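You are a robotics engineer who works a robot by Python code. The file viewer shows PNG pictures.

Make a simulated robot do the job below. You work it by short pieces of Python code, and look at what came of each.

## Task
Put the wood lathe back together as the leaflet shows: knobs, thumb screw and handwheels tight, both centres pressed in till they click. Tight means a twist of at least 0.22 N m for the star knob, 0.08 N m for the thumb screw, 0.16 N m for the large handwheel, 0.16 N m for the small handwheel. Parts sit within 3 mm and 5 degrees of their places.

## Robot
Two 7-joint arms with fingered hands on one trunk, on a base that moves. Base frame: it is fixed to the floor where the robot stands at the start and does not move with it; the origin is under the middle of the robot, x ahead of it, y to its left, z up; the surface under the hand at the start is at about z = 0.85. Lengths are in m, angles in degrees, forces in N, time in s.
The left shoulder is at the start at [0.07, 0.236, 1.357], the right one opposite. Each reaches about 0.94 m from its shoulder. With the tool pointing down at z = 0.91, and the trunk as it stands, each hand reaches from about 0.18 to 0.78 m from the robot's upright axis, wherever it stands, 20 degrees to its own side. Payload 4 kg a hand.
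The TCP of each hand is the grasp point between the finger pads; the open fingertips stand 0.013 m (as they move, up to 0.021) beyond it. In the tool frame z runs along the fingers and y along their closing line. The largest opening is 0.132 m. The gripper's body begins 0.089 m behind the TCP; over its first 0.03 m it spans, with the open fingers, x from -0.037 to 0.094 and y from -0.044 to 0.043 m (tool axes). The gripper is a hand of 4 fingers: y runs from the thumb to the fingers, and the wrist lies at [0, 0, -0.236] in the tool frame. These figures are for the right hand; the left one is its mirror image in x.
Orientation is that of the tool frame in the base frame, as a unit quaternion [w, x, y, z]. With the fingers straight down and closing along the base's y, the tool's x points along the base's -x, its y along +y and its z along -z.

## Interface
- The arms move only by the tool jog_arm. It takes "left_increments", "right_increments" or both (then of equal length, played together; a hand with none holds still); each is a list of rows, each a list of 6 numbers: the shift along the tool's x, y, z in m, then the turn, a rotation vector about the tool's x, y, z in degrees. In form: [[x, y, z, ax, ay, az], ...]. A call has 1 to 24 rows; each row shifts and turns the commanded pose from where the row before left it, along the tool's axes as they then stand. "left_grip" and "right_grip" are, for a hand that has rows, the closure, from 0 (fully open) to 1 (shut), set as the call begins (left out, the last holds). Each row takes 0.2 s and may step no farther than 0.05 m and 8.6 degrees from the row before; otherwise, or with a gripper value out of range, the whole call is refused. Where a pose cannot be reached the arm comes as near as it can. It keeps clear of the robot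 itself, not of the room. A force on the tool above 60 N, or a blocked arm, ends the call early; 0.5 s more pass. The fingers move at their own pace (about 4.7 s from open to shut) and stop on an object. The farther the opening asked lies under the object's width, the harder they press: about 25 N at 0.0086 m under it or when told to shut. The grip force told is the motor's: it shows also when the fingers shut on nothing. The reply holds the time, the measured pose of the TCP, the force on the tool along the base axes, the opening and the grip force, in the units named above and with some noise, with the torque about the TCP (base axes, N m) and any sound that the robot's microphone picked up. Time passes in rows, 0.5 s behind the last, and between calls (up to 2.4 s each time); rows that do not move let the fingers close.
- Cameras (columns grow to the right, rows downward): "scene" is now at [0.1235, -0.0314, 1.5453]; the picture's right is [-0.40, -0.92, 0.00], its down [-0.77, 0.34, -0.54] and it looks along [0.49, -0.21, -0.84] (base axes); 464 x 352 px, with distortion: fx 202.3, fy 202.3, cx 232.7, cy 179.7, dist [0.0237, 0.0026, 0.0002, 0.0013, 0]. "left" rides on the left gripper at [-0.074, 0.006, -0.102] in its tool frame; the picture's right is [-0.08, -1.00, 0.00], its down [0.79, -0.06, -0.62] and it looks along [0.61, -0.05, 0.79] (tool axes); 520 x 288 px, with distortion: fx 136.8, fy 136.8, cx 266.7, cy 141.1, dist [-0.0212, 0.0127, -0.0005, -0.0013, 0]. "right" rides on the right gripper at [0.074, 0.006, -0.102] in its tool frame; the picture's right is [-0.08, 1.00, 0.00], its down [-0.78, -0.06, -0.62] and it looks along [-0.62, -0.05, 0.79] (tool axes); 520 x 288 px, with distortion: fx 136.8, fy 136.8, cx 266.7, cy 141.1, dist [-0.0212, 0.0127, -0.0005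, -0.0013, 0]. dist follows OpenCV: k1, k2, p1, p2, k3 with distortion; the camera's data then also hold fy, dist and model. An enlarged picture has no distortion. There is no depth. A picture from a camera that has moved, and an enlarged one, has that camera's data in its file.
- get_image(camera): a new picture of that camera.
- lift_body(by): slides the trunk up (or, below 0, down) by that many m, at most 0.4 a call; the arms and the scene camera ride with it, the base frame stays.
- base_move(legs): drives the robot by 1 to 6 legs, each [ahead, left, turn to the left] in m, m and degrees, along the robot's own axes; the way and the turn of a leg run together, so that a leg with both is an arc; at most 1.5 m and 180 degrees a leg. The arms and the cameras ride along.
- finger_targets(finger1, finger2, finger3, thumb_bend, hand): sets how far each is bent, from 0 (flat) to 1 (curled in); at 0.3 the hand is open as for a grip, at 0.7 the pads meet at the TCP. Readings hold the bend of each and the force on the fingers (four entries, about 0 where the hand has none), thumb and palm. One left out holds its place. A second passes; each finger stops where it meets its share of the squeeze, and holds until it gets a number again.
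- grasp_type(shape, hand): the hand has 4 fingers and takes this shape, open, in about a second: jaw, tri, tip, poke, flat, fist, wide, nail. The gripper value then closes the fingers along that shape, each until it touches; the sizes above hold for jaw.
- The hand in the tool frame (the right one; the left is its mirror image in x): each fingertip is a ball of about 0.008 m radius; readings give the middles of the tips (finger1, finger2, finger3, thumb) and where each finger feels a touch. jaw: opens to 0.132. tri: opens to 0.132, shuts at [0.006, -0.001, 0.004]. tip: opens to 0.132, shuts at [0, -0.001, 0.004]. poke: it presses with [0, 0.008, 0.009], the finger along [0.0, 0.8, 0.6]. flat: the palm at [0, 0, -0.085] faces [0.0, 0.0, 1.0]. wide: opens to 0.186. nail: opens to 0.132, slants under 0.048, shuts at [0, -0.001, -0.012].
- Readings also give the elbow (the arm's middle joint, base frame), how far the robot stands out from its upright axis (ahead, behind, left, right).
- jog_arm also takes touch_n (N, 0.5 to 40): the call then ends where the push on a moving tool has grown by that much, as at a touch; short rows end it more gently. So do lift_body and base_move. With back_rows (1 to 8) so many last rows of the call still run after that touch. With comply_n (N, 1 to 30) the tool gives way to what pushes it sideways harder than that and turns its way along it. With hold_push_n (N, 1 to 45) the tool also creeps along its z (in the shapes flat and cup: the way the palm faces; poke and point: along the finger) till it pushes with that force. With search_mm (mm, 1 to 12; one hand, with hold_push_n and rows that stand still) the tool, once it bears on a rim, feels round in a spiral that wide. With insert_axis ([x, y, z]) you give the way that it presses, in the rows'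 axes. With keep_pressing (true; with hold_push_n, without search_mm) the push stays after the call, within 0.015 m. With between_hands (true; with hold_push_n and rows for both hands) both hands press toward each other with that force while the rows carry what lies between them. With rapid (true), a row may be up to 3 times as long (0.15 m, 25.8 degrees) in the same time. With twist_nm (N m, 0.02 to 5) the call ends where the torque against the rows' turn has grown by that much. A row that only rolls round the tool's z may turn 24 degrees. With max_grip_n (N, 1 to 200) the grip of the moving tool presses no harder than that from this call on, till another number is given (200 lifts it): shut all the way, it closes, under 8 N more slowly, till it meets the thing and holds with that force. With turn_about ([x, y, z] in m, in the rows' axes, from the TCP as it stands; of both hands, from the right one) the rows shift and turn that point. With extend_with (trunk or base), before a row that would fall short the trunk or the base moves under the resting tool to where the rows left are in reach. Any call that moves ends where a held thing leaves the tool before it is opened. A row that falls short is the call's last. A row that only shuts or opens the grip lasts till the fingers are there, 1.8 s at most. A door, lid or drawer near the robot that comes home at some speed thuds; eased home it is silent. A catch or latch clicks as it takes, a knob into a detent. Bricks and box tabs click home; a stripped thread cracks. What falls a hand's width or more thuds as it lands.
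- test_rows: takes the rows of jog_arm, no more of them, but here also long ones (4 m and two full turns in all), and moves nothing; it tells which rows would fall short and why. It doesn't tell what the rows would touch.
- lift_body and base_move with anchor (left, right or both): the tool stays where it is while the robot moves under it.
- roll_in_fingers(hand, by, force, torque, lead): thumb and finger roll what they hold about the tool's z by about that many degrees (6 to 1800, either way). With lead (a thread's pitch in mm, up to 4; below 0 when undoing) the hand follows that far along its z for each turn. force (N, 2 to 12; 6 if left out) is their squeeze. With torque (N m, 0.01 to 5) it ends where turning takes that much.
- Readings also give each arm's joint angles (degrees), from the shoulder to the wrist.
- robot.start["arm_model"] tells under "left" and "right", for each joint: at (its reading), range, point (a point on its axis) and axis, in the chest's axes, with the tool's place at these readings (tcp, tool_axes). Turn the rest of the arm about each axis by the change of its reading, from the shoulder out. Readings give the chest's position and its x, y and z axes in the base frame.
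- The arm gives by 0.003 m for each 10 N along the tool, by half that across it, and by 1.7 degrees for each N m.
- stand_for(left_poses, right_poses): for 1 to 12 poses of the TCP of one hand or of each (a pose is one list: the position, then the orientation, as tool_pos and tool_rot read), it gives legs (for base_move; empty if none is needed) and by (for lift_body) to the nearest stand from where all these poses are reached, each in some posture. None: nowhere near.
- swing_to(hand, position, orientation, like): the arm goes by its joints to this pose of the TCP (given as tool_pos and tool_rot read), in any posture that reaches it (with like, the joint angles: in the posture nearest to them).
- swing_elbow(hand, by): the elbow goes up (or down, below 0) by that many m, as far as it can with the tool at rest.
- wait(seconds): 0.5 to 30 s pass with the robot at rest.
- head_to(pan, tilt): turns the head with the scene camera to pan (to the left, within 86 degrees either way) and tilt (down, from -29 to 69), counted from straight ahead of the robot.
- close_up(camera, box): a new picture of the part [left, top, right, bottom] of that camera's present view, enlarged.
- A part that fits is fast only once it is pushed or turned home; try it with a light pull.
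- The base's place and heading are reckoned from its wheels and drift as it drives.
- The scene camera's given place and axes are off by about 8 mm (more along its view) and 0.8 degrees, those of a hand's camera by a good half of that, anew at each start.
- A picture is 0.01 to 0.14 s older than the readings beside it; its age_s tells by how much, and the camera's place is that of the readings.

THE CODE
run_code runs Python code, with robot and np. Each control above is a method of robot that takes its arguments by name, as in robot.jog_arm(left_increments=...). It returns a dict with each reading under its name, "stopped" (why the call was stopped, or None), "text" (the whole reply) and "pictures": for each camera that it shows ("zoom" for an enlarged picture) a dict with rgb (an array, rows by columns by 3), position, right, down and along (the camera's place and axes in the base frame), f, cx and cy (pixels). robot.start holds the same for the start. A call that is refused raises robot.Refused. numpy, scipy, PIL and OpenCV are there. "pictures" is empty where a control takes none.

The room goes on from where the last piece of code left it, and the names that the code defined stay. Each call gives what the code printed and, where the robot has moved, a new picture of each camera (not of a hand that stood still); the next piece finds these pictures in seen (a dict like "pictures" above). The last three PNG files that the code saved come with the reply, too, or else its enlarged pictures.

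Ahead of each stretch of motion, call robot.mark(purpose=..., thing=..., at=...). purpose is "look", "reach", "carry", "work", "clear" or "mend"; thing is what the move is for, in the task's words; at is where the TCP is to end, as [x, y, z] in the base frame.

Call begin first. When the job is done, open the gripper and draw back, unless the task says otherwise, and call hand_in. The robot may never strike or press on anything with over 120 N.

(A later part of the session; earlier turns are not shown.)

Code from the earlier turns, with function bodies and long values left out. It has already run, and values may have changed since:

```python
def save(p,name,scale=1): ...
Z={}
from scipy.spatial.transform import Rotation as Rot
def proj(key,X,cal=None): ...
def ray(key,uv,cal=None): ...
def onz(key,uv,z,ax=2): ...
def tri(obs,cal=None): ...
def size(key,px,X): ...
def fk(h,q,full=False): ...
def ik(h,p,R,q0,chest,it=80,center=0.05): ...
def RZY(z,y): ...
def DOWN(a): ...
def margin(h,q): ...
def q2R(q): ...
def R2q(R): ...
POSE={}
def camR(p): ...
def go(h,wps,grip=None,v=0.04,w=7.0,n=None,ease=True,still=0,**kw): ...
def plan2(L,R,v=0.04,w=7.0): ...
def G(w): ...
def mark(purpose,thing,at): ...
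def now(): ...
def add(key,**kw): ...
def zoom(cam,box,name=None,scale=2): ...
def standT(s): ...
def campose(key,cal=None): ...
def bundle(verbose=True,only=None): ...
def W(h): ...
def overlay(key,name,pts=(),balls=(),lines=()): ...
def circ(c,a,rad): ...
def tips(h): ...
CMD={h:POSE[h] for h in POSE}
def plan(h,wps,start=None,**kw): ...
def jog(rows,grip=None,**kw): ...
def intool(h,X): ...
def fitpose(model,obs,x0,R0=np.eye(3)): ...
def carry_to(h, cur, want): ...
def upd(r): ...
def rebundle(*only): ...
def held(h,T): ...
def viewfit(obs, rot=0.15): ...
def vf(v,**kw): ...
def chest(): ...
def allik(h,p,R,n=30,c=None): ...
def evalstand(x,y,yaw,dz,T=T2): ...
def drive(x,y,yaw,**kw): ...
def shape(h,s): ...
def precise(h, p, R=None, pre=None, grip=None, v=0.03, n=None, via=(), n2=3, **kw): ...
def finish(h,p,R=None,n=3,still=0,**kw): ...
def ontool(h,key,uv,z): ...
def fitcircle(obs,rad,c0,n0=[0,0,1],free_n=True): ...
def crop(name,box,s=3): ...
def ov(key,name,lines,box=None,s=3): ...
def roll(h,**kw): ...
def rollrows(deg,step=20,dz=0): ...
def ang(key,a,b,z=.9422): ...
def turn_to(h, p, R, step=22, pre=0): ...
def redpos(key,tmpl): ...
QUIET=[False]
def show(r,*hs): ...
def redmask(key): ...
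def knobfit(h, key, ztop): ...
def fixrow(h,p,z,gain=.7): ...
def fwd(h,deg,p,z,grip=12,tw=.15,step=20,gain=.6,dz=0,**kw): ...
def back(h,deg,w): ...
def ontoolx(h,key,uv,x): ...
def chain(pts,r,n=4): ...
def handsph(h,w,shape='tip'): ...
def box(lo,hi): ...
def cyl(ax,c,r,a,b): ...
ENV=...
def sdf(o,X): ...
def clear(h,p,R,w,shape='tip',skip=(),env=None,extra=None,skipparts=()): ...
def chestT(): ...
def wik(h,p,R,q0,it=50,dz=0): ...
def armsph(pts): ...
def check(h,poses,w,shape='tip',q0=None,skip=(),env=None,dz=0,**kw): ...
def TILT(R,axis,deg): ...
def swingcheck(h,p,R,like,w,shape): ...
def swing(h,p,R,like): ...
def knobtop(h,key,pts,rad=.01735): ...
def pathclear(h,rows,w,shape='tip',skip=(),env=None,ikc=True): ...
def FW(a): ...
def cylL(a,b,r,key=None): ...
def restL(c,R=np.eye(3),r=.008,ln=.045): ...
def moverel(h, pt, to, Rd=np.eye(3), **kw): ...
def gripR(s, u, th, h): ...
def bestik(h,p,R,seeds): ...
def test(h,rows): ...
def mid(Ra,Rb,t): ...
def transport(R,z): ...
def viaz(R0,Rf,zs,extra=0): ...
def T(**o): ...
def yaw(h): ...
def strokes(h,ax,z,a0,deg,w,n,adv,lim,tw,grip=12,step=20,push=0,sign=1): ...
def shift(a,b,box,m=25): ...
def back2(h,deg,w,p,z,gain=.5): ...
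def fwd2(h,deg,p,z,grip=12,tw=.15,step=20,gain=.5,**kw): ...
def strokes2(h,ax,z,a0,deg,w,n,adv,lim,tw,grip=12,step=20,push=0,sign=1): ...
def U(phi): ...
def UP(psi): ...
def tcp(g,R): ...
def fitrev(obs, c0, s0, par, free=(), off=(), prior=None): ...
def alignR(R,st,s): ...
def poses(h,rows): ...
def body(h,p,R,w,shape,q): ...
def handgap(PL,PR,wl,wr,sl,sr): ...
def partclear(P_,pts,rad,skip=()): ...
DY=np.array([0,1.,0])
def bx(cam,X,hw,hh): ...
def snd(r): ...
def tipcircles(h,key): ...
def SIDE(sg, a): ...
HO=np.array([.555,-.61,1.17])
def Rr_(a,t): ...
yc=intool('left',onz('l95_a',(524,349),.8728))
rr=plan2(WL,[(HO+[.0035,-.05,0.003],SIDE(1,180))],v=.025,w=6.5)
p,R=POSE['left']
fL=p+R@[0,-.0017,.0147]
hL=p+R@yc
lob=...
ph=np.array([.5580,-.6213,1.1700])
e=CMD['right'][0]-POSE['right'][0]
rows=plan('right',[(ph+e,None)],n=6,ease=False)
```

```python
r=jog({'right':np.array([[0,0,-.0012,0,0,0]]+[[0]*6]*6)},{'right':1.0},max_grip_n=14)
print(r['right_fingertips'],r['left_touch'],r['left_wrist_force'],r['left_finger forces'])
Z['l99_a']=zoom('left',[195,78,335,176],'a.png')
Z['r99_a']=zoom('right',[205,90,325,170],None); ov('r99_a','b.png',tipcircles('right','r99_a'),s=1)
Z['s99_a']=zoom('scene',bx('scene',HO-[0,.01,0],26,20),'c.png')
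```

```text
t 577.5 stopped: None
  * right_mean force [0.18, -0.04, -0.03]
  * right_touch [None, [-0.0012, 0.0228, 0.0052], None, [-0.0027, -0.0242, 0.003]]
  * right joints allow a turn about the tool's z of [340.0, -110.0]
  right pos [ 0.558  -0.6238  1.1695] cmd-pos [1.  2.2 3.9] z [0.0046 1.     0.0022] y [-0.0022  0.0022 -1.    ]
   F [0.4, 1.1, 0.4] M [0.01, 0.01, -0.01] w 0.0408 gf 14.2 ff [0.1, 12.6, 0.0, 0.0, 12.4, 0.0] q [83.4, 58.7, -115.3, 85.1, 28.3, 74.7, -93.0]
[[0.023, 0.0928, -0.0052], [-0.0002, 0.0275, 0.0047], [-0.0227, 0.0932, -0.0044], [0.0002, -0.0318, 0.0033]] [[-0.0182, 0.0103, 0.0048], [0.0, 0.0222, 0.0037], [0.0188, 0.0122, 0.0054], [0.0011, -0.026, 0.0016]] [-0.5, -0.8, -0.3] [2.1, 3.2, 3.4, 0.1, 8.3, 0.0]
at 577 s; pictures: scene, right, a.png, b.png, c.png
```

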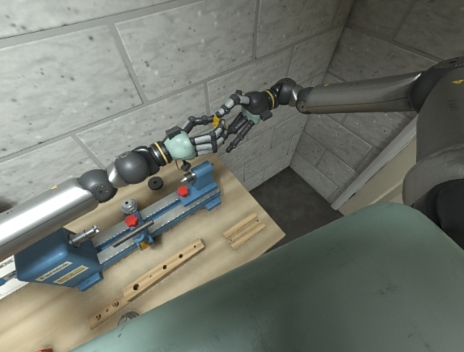

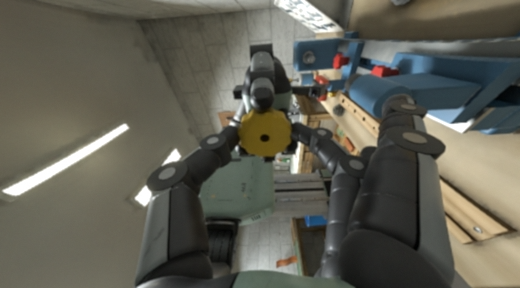

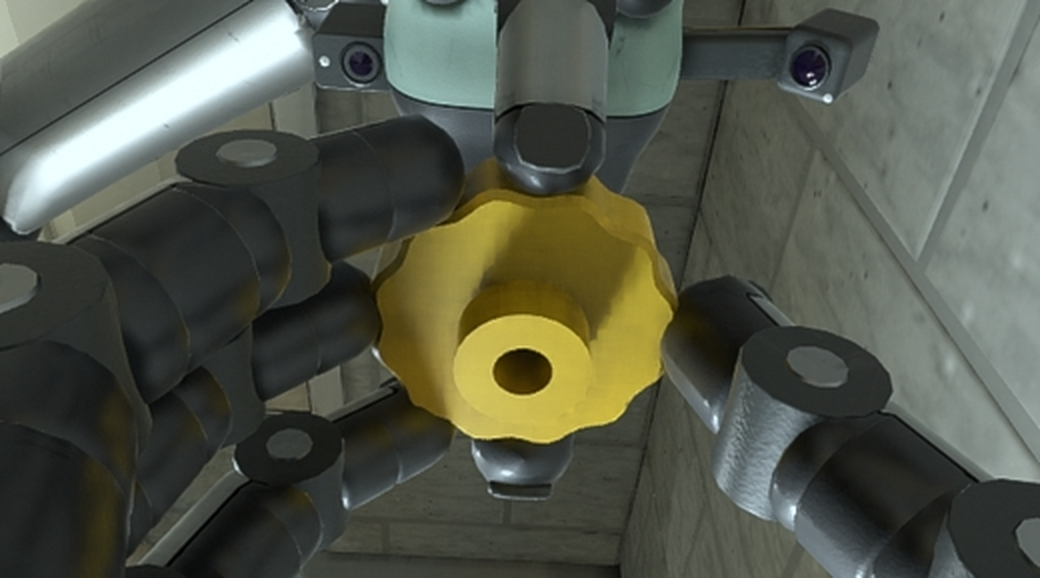

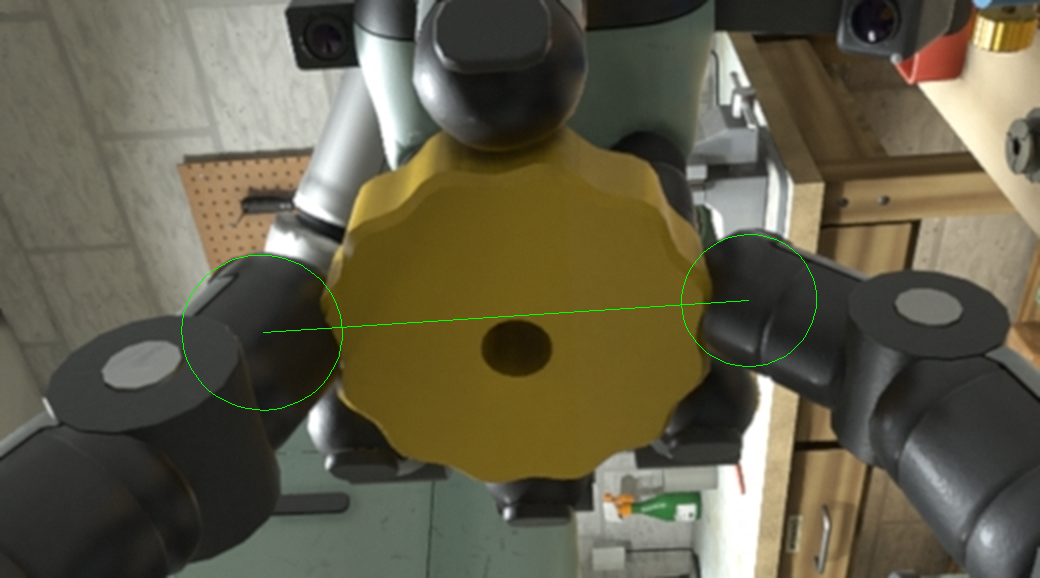

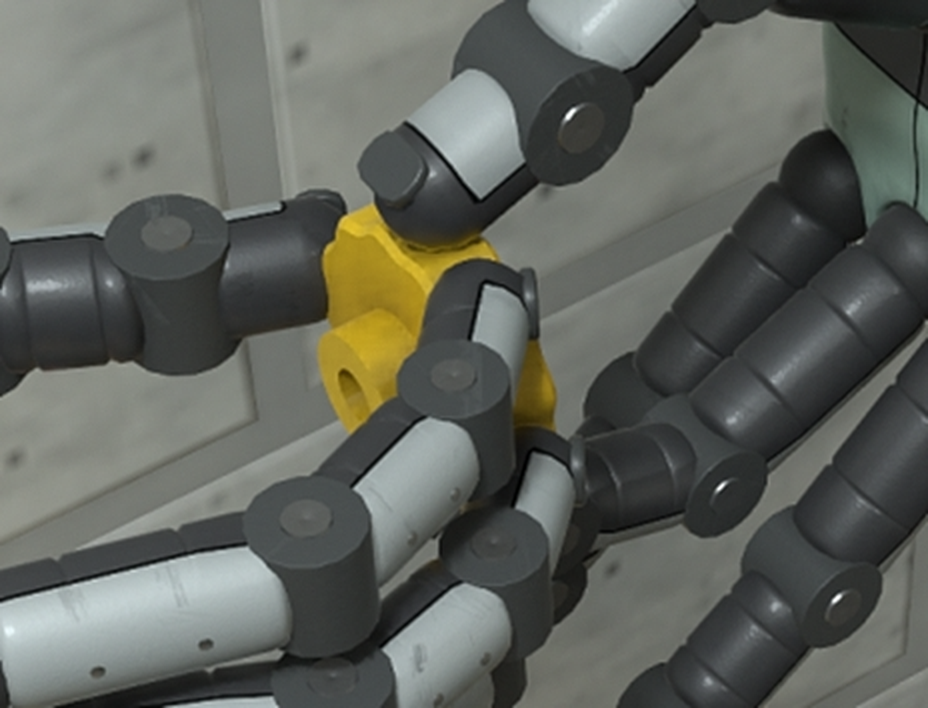

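```python
hubR=intool('right',tri(dict(l99_a=(523,372),s99_a=(350,386)))); print('hub in right tool',hubR, ontool('right','r99_a',(517,348),-.001))
c,Rc=CMD['left']
mark('clear','small handwheel',c+[0,.05,0])
rows=np.vstack([np.zeros((1,6)),plan('left',[(c+[0,.05,0.003],None)],n=5)])
r=jog({'left':rows},{'left':G(.074)})
print(r['right_touch'],r['right_finger forces'],r['right_fingertips'])
Z['l100_a']=zoom('left',[205,60,325,150],'a.png')
Z['r100_a']=zoom('right',[205,90,325,170],'b.png')
Z['s100_a']=zoom('scene',bx('scene',HO-[0,.01,0],26,20),'c.png')
```

```text
hub in right tool [-0.001  -0.0012  0.0215] [-0.0011 -0.0007 -0.001 ]
t 580.3 stopped: None
  * left joints allow a turn about the tool's z of [160.0, -210.0]
  left pos [ 0.5529 -0.5592  1.1719] cmd-pos [ 2.1 -0.8  1.1] z [-0.0037 -1.      0.0036] y [-1.      0.0037 -0.0004]
   F [0.3, 0.0, 0.1] M [-0.01, -0.02, 0.02] w 0.0752 gf 0.1 ff [0.0, 0.0, 0.0, 0.0, 0.0, 0.1] q [60.0, 43.2, -85.1, 113.0, 2.1, 10.0, -26.7]
[None, [-0.0008, 0.0231, 0.0049], None, [-0.0024, -0.0242, 0.0033]] [0.0, 12.6, 0.1, 0.0, 12.3, 0.0] [[0.0232, 0.0777, 0.0043], [-0.0002, 0.0275, 0.0047], [-0.0236, 0.0772, 0.0039], [0.0005, -0.0303, 0.0031]]
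at 580 s; pictures: scene, left, a.png, b.png, c.png
```

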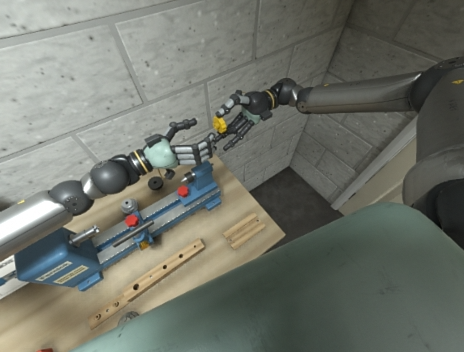

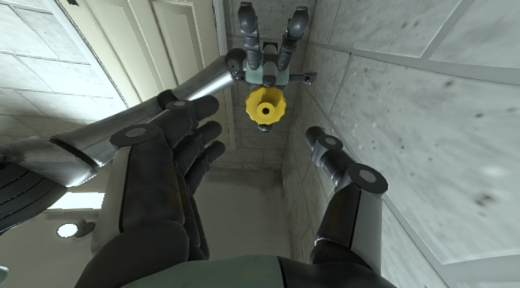

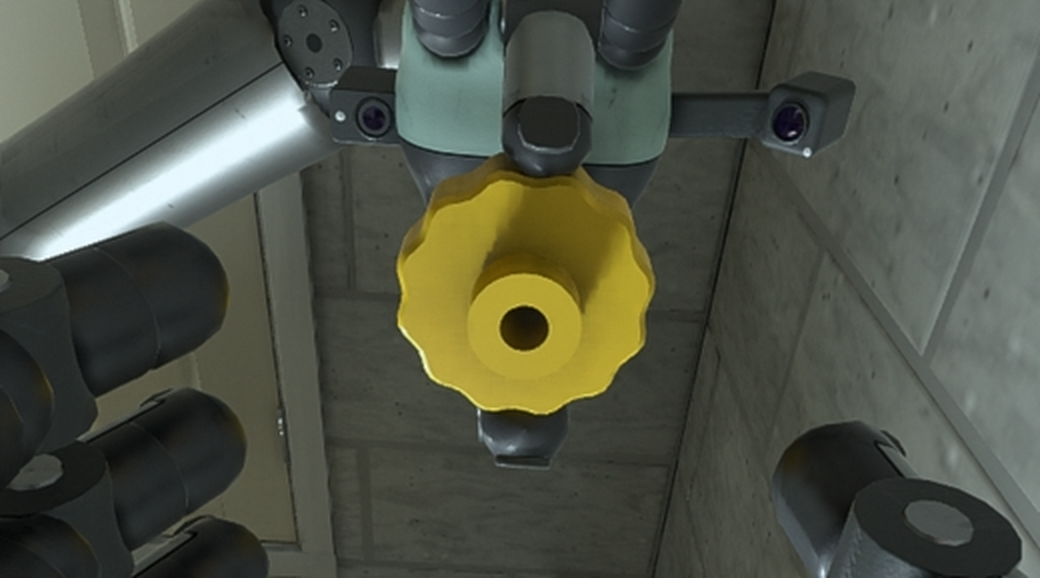

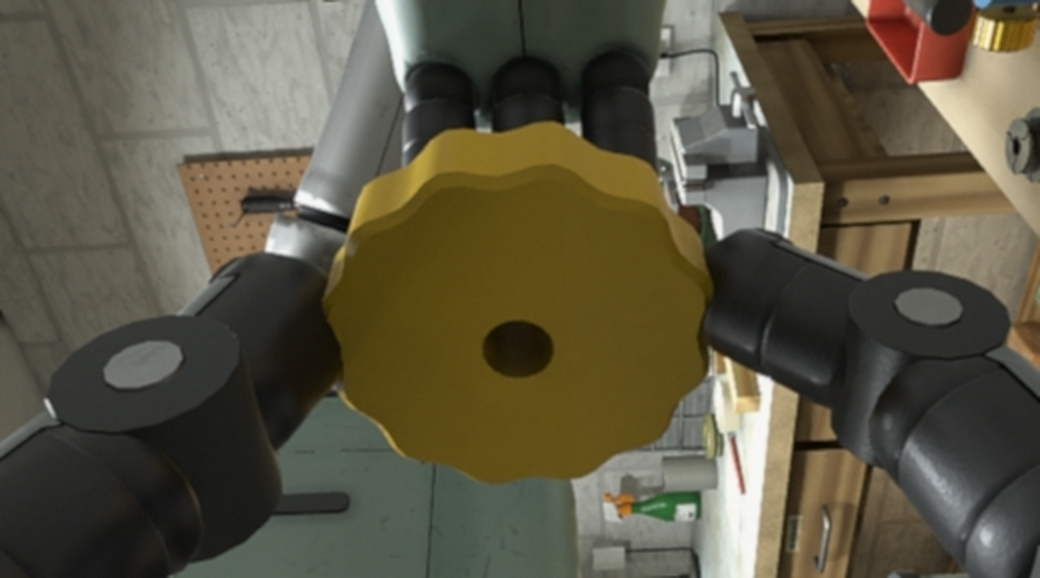

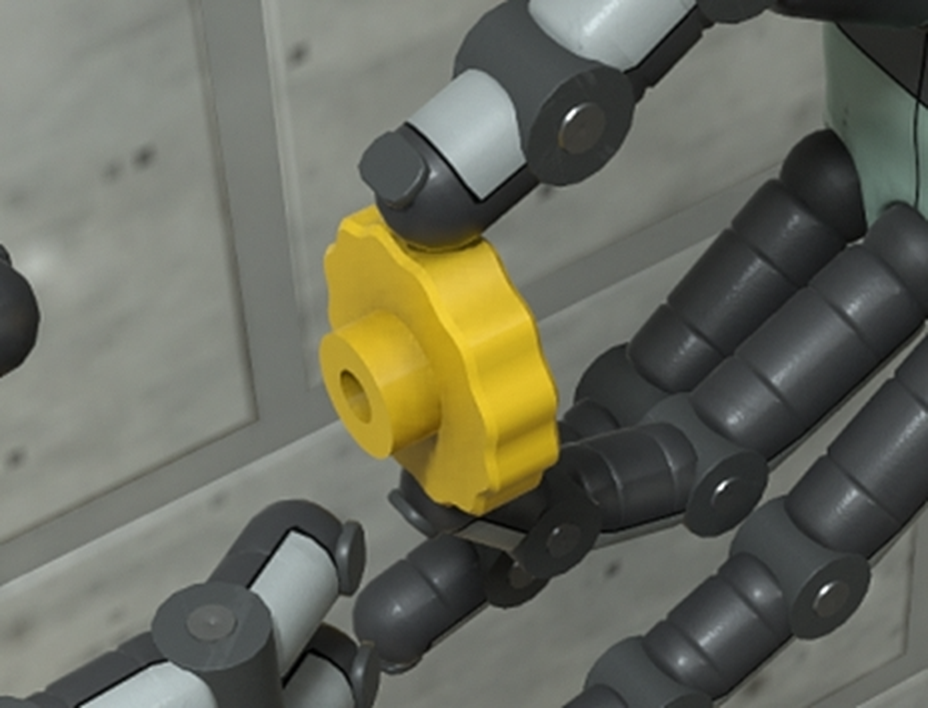

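```python
Z['s100_t']=zoom('scene',bx('scene',[.554,-.578,1.025],18,14),'c.png')
Z['r100_t']=zoom('right',bx('right',[.554,-.578,1.025],50,32),'b.png')
print(onz('r92_t',(522,332),1.0242),onz('r92_t',(518,212),1.0242))
print('hub',intool('right',T(l100_a=(524,328),s100_a=(355,395))))
Bk=T(r92_b=(529,266),s93_a=(121,496))
```

```text
[ 0.5544 -0.5787  1.0242] [ 0.5547 -0.5659  1.0242]
[ 0.5551 -0.6018  1.1701] [array([5.5, 5.4]), array([6.2, 6.5])]
hub [-0.003  -0.0005  0.0219]
[ 0.7164 -0.3964  0.8729] [array([-2.2,  2. ]), array([-1.3, -1.1])]
at 580 s; pictures: c.png, b.png
```

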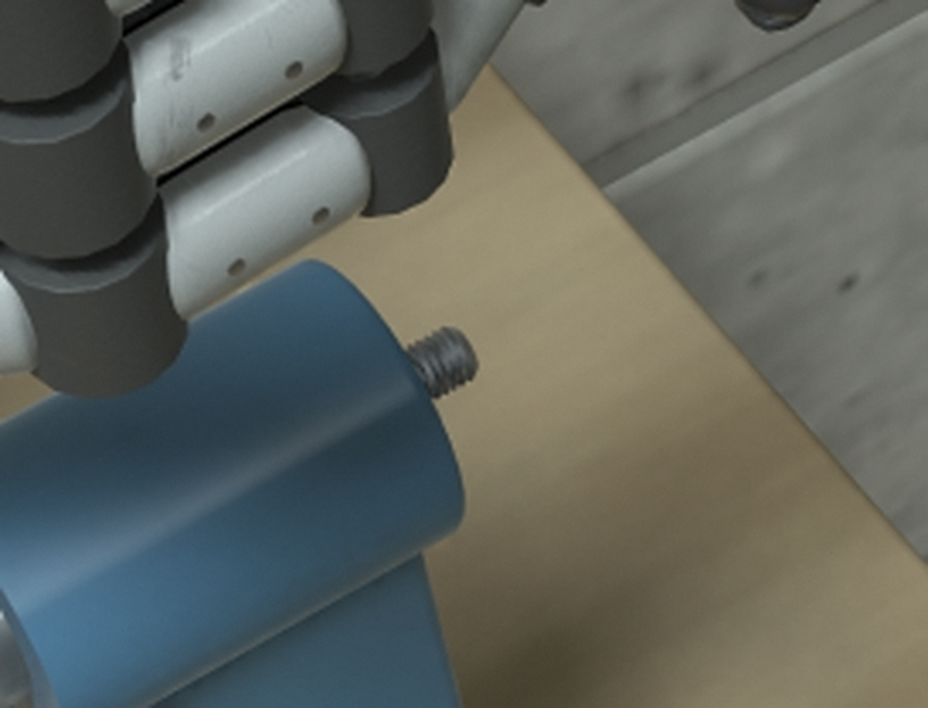

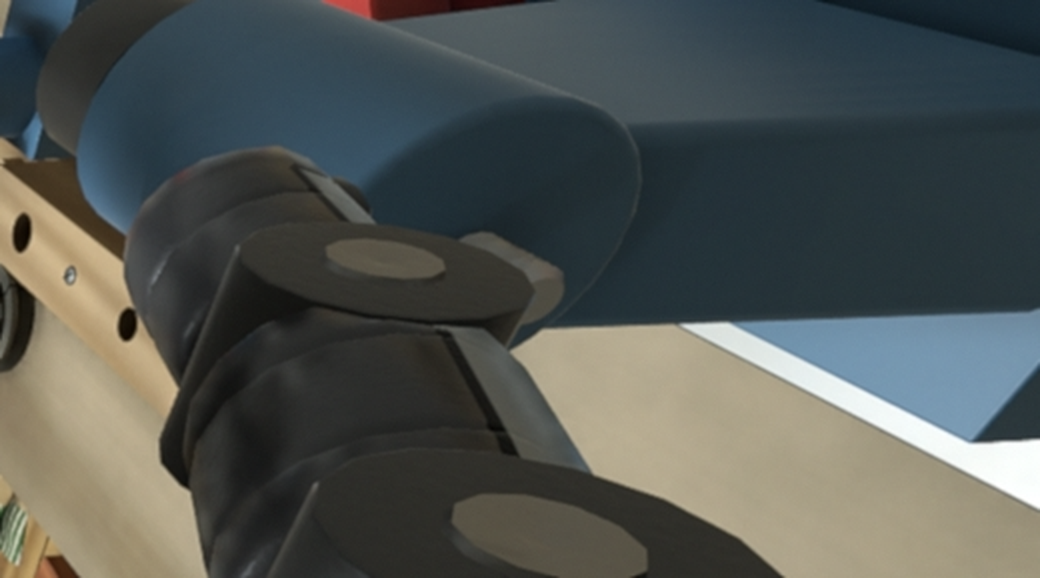

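```python
TS=T(r92_t=(522,332),s100_t=(466,349)); TS=np.array([.5544,-.579,1.0242])
hubR=np.array([-.001,-.001,.0215]); Rm=SIDE(1,180)
pre=TS-[0,.008,0]-Rm@hubR; e=np.array([.0008,.001,.003])
gb=np.array([.7172,-.396,.8655]); Rb=DOWN(155); pb=tcp(gb,Rb)
c,Rc=CMD['left']
WL=[([.63,-.46,1.15],mid(Rc,Rb,.4)),([.70,-.405,1.04],mid(Rc,Rb,.88)),(pb+[0,0,.05],Rb)]
WR=[([.557,-.625,1.10],None),(pre+e-[0,.008,0]+[0,0,.012],None),(pre+e,Rm)]
rr=plan2(WL,WR,v=.03,w=7); print(len(rr['left']))
assert test('left',rr['left']) and test('right',rr['right'])
assert pathclear('left',rr['left'],.075,'jaw')>.015 and pathclear('right',rr['right'],.047,'tip')>.01 and handgap(poses('left',rr['left']),poses('right',rr['right']),.075,.047,'jaw','tip')>20
mark('carry','small handwheel',pre+[0,.014,0])
r=jog(rr)
Z['r101_a']=zoom('right',[205,80,325,170],'b.png')
Z['s101_a']=zoom('scene',bx('scene',[.554,-.585,1.025],22,17),'c.png')
Z['l101_a']=zoom('left',bx('left',[.554,-.585,1.025],40,25),'a.png')
```

```text
[ 0.5541 -0.5792  1.0244] [array([-3.3,  3.9]), array([-3.5, -1.2])]
19
left every row is in reach
right every row is in reach
clear [47, 64, 90, 85, 85, 85, 88, 90, 78, 68, 58, 49, 43, 38, 34, 30, 27, 26, 26] (0.0261, 'thumb', 'wall') 
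 margins [31, 31, 32, 34, 36, 39, 36, 30, 26, 24, 21, 20, 18, 17, 17, 16, 16, 15, 14] [  87.    6. -112.   53.  -69.   11.  -53.]
clear [54, 51, 47, 43, 40, 35, 31, 29, 28, 29, 31, 26, 22, 20, 18, 18, 20, 21, 21] (0.0188, 'mid', 'tstud') 
 margins [35, 37, 38, 38, 37, 37, 37, 36, 36, 36, 35, 35, 35, 35, 34, 34, 34, 35, 35] [  64.   47. -108.   67.   25.   80. -107.]
hand gap [54, 61, 75, 92, 108, 123, 136, 149, 162, 175, 187, 197, 203, 205, 205, 206, 206, 204, 203]
t 584.7 stopped: None
  * right_touch [None, [-0.0009, 0.0222, 0.005], None, [-0.0019, -0.024, 0.0037]]
  * left joints allow a turn about the tool's z of [140.0, -240.0]
  * right joints allow a turn about the tool's z of [360.0, -120.0]
  left pos [ 0.7174 -0.3953  0.9186] cmd-pos [-0.2 -0.7  0.9] z [-0.002  -0.0047 -1.    ] y [-0.9062  0.4228 -0.0002]
   F [0.3, 1.1, -0.1] M [-0.02, 0.0, 0.0] w 0.0752 gf 0.1 ff [0.1, 0.0, 0.0, 0.0, 0.0, 0.0] q [91.8, 6.4, -122.6, 59.8, -61.6, 17.2, -45.8]
  right pos [ 0.5557 -0.6078  1.0238] cmd-pos [0.5 0.3 2.4] z [0.0038 1.     0.0036] y [-0.0025  0.0036 -1.    ]
   F [-0.1, 0.1, -0.3] M [0.0, -0.01, 0.04] w 0.0407 gf 14.0 ff [0.1, 12.5, 0.0, 0.1, 12.3, 0.1] q [64.1, 47.5, -111.1, 67.7, 33.7, 78.7, -100.2]
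Traceback (most recent call last):
  File "code161", line 16, in <module>
    Z['l101_a']=zoom('left',bx('left',[.554,-.585,1.025],40,25),'a.png')
                ~~~~^^^^^^^^^^^^^^^^^^^^^^^^^^^^^^^^^^^^^^^^^^^^^^^^^^^^
  File "code18", line 14, in zoom
    r=robot.close_up(camera=cam,box=[int(b) for b in box]); p=r['pictures']['zoom']; p['stand']=CUR[0]
Refused: 300 is not a number from 0 to 288
at 585 s; pictures: scene, right, left, b.png, c.png
```

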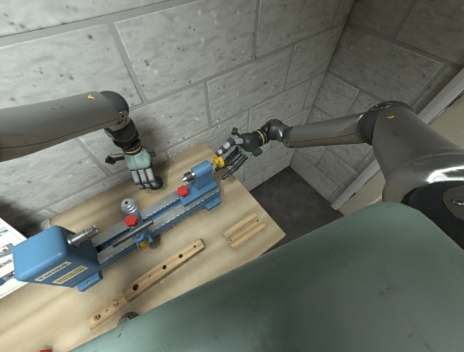

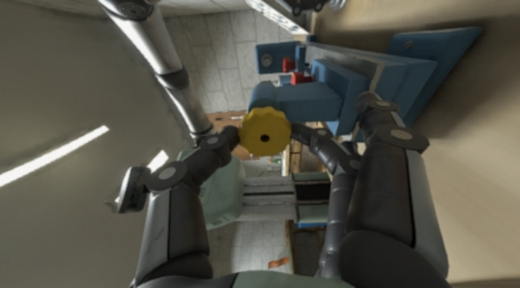

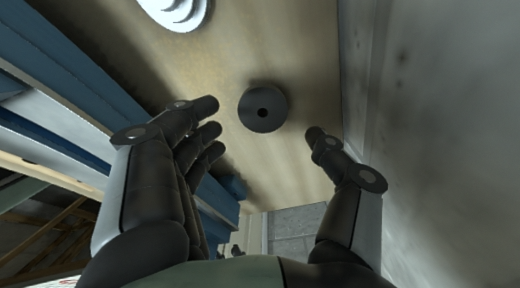

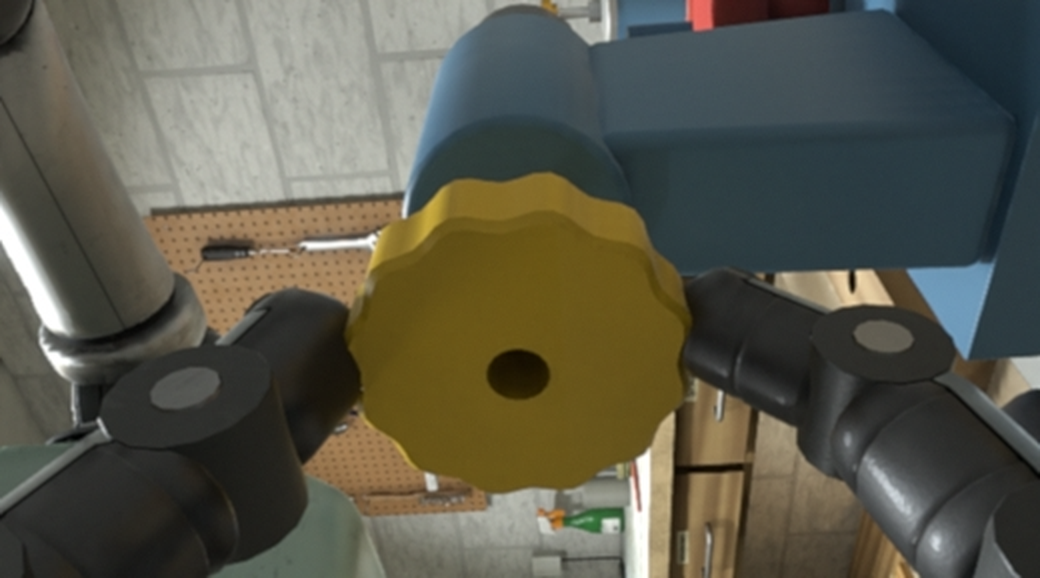

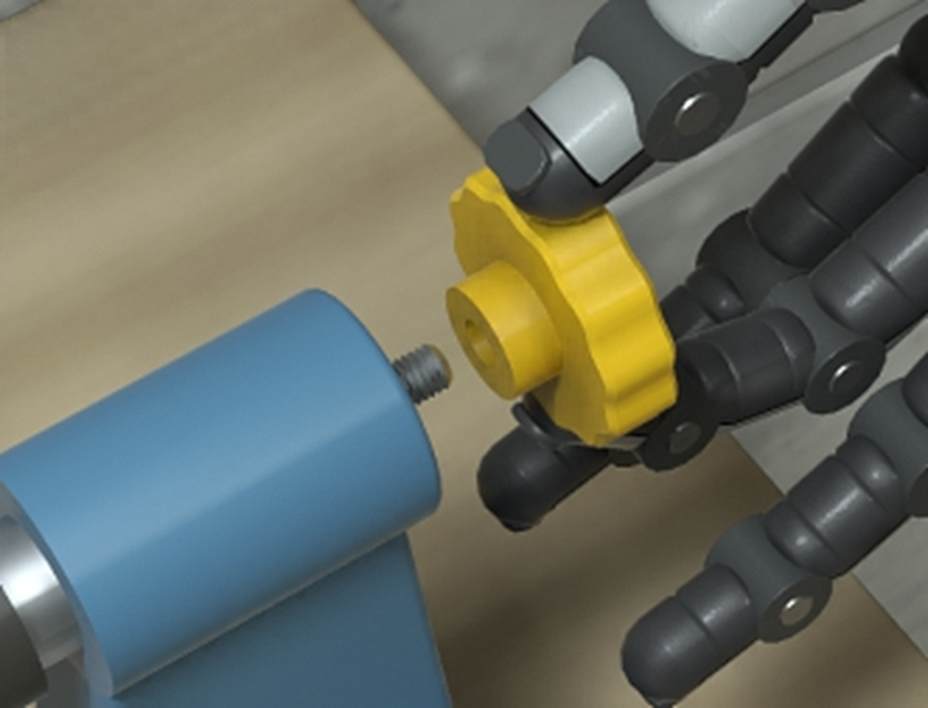

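```python
on={'r101_a':[('s',0,'rb',[(440,72),(422,135),(405,195)]),('c',0,'rb',[(418,172),(455,132),(520,114),(575,128),(612,158),(630,195)])],
    's101_a':[('s',0,'rb',[(100,398),(280,300),(200,648),(400,535)]),('p',.0135,0,[(442,364)])]}
cn,sn,qn=fitrev(on,[.5544,-.5655,1.0242],-DY,dict(rb=.0198),prior=lambda c,s:[s[0]*2e3,s[2]*2e3])
p,R=POSE['right']; hub=p+R@hubR; print('hub by hand',hub, 'face',p+R@ontool('right','r101_a',(518,374),-.001))
h2=onz('s101_a',(481,343),hub[2]); print('hub by scene',h2,' stud tip',cn+sn*.0135)
```

```text
c [ 0.5539 -0.5657  1.0249] s [-0.0001 -1.     -0.0001] {} {} rms mm 0.22 sd [0.  0.1 0. ] [0. 0.]
hub by hand [ 0.5548 -0.5863  1.0249] face [ 0.5545 -0.6088  1.0244]
hub by scene [ 0.5533 -0.5863  1.0249]  stud tip [ 0.5539 -0.5792  1.0249]
at 585 s; pictures: none, as the robot has not moved
```

```python
c,Rc=CMD['right']; p0=POSE['right'][0].copy()
mark('work','small handwheel',[.555,-.587,1.024])
r=go('right',[(c+[.0003,.005,0],None),(c+[.0003,.018,0],None)],n=9,ease=False,touch_n=3); snd(r)
print(POSE['right'][0]-p0)
Z['r102_a']=zoom('right',[205,80,325,170],'b.png')
SB=bx('scene',[.554,-.578,1.025],22,17)
Z['s102_a']=zoom('scene',SB,'c.png')
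```

```text
t 587.2 stopped: stopped in row 9 (right hand): the force on the tool changed by as much as was asked; the commanded pose now lies on the row's line, as far along as the tool got
  * right_touch [None, [0.0002, 0.0239, 0.0052], None, [-0.002, -0.0235, 0.003]]
  * right joints allow a turn about the tool's z of [360.0, -110.0]
  * stopped in row 9 (right hand) the force on the tool changed by as much as was asked; the commanded pose now lies on the row's line, as far along as the tool got
  right pos [ 0.5552 -0.5945  1.0244] cmd-pos [0. 0. 0.] z [0.0037 1.     0.0032] y [-0.001   0.0032 -1.    ]
   F [0.1, -1.7, 0.8] M [0.02, 0.0, 0.01] w 0.0406 gf 13.8 ff [0.1, 12.3, 0.1, 0.0, 13.6, 0.0] q [65.4, 47.0, -113.1, 69.7, 33.8, 76.2, -100.8]
SOUND: []
[-0.0005  0.0133  0.0005]
at 587 s; pictures: scene, right, b.png, c.png
```

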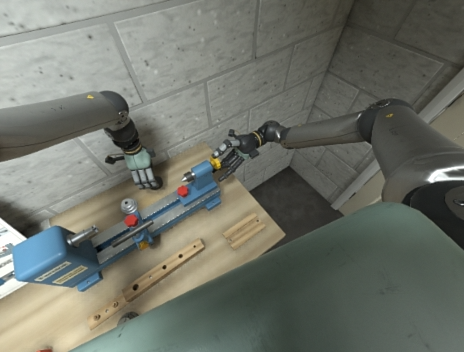

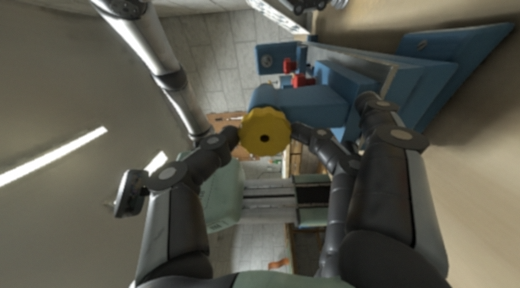

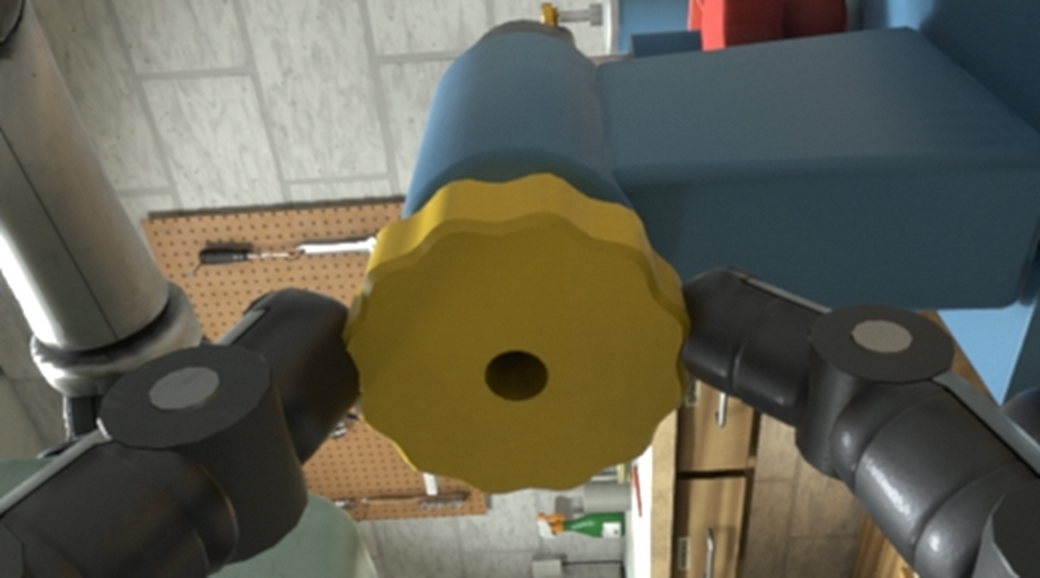

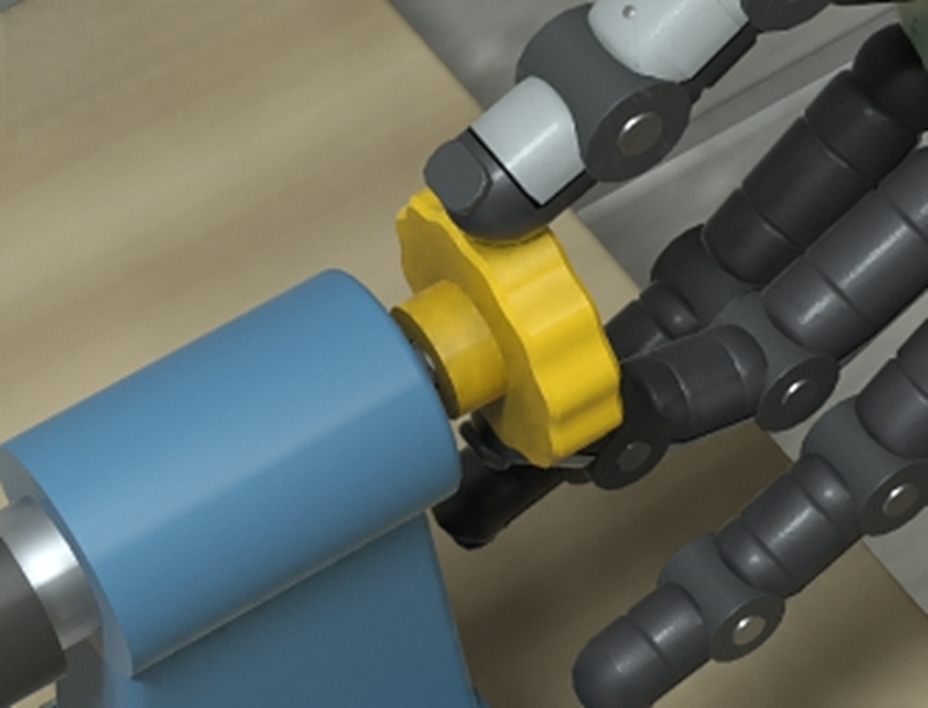

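```python
print(ENV['tbase'],ENV['tcol'],ENV['bed'])
Z['r102_b']=zoom('right',[290,20,450,150],None)
def edges(o):
    a,b=o[1],o[2]; return [[(a[0],a[1],a[2]),(b[0],a[1],a[2]),(b[0],a[1],b[2]),(a[0],a[1],b[2]),(a[0],a[1],a[2])],[(b[0],a[1],b[2]),(b[0],a[1]+.05,b[2])]]
ov('r102_b','a.png',edges(ENV['tbase'])+edges(ENV['bed']),s=1)
for y in (-.5945,-.588): print([clear('right',[.5545,y,1.0247],SIDE(1,a),.047,skip=('tstud',)) for a in (180,160,140,120,90,0,-90,-120,-140)])
test('right',rollrows(310,20))
```

```text
('b', array([ 0.522, -0.568,  0.925]), array([ 0.586 , -0.4355,  0.9422])) ('b', array([ 0.5415, -0.569 ,  0.94  ]), array([ 0.5665, -0.502 ,  1.01  ])) ('b', array([ 0.509, -0.573,  0.85 ]), array([ 0.599, -0.05 ,  0.925]))
[(0.0105, 'mid', 'tcol'), (0.0105, 'mid', 'tcol'), (0.0117, 'mid', 'tcol'), (0.0116, 'mid', 'barrel'), (0.0115, 'mid', 'barrel'), (0.0113, 'thumb', 'tcol'), (0.0121, 'mid', 'barrel'), (0.0121, 'mid', 'barrel'), (0.0121, 'mid', 'barrel')]
[(0.004, 'mid', 'tcol'), (0.004, 'mid', 'tcol'), (0.0058, 'mid', 'tcol'), (0.0064, 'mid', 'barrel'), (0.0063, 'mid', 'barrel'), (0.0048, 'thumb', 'tcol'), (0.007, 'mid', 'barrel'), (0.007, 'mid', 'barrel'), (0.0062, 'mid', 'tcol')]
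right every row is in reach
at 587 s; pictures: scene, a.png
```

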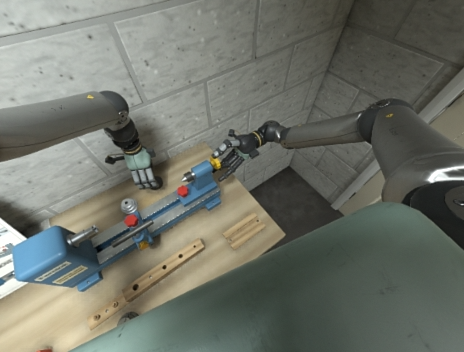

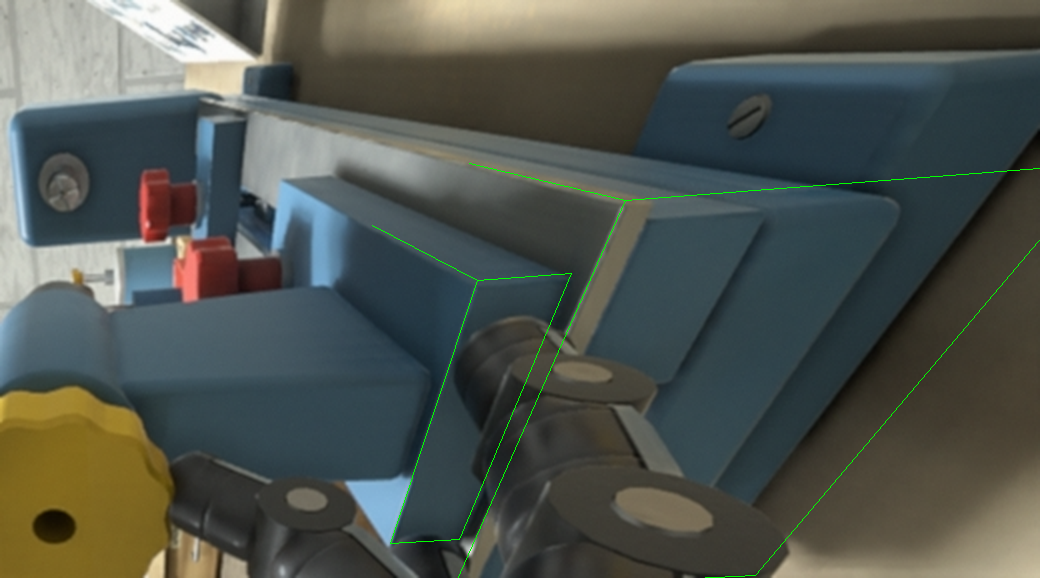

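```python
def turnrows(deg,step,ecc,dz=0):
    R=rollrows(deg,step,dz); e=np.r_[ecc[:2],0]; R[:,:2]=(e-Rot.from_rotvec([0,0,np.radians(R[0,5])]).apply(e))[:2]; return R
p1=POSE['right'][0].copy()
try:
    r=jog({'right':turnrows(300,15,[-.001,-.001])},hold_push_n=2.5,twist_nm=.15)
except robot.Refused as ex:
    print('refused',ex)
else:
    snd(r); print(POSE['right'][0]-p1,yaw('right'))
    Z['r103_a']=zoom('right',[205,80,325,170],'b.png')
    Z['s103_a']=zoom('scene',SB,'c.png')
```

```text
t 591.7 stopped: None
  * right_touch [None, [-0.0001, 0.022, 0.0054], None, [-0.0014, -0.0258, 0.0033]]
  * right joints allow a turn about the tool's z of [60.0, -360.0]
  right pos [ 0.5566 -0.5931  1.0249] cmd-pos [0. 0. 0.] z [-0.001   1.      0.0053] y [ 0.8604  0.0036 -0.5096]
   F [-2.4, -1.8, 0.2] M [0.03, -0.03, -0.01] w 0.04 gf 13.1 ff [0.1, 12.6, 0.1, 0.0, 14.0, 0.0] q [58.1, 36.3, -75.7, 49.9, -85.7, 74.2, 104.3]
SOUND: []
[0.0015 0.0014 0.0005] -120.63650812443497
at 592 s; pictures: scene, right, b.png, c.png
```

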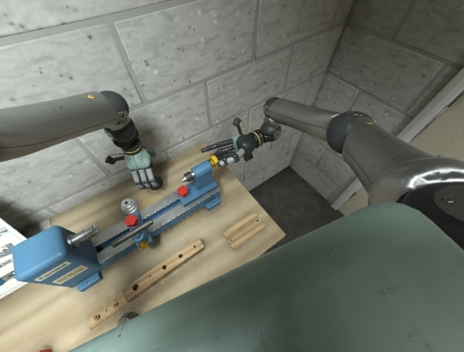

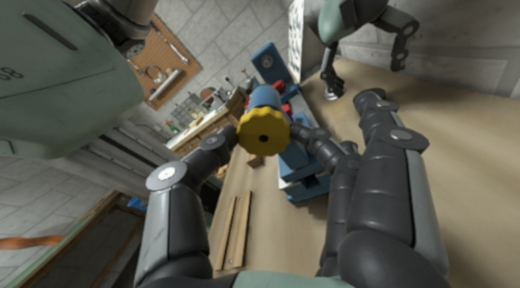

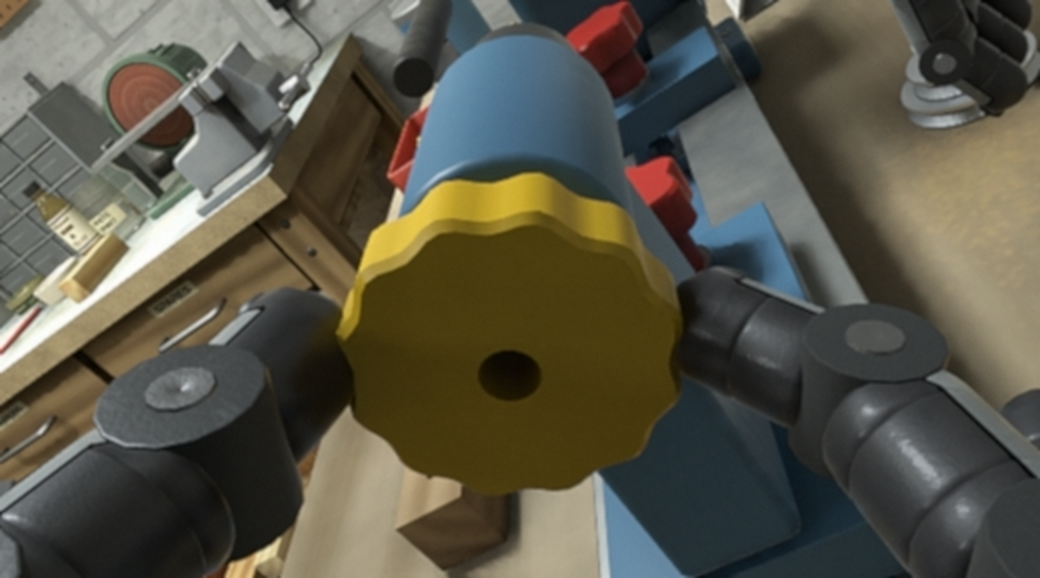

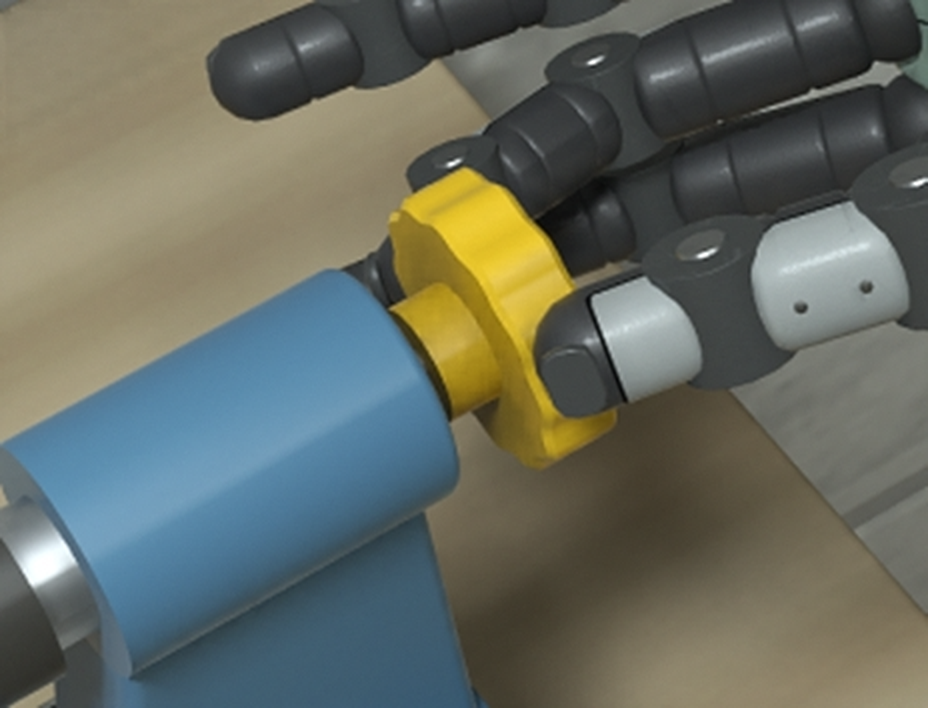

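```python
def strokes3(h,ax,z,a0,deg,w,n,pitch,lim,tw,grip=14,step=18):
    z=np.array(z,float)
    for i in range(n):
        R=rollrows(-((a0-yaw(h))%360),22.5)
        r=jog({h:np.vstack([np.zeros((1,6)),R])},{h:G(w)})
        if r['stopped']: return r
        f=fixrow(h,ax,z,.7); adv=pitch*deg/360 if ax@z<lim else 0
        r=jog({h:np.vstack([f,np.zeros((3,6)),rollrows(deg,step,adv)])},{h:1.0},max_grip_n=grip,twist_nm=tw)
        F=np.array(r[h+'_wrist_force']); ax+=z*adv
        if r['stopped'] or np.linalg.norm(F)>11: return r
    return r
ax4=np.array([.5548,-.5938,1.0246]); QUIET[0]=True
r=strokes3('right',ax4,DY,209.4,270,.061,2,.00125,-.589,.15)
Z['r104_a']=zoom('right',[205,80,325,170],'b.png')
Z['s104_a']=zoom('scene',SB,'c.png'); print(r['right_joint angles'],r['right_touch'])
```

```text
t 596.4  [ 0.5561 -0.5926  1.0249] yaw -150 F [0.2, 0.7, -0.3] M [0.02, 0.01, 0.01] w 0.0617 []
t 601.1  [ 0.554  -0.59    1.0268] yaw -60 F [-3.4, 0.6, 2.2] M [-0.01, -0.05, -0.01] w 0.0405 []
t 607.0  [ 0.5547 -0.5904  1.0255] yaw -150 F [0.8, 0.0, -0.5] M [0.01, 0.03, -0.02] w 0.0608 []
t 611.2  [ 0.5538 -0.5898  1.0272] yaw -60 F [-4.0, -0.9, 1.2] M [-0.04, 0.0, 0.0] w 0.0402 []
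[56.6, 45.2, -79.6, 66.1, -52.8, 74.5, 74.4] [None, [0.0, 0.0227, 0.0047], None, [0.0002, -0.0242, 0.0034]]
at 611 s; pictures: scene, right, b.png, c.png
```

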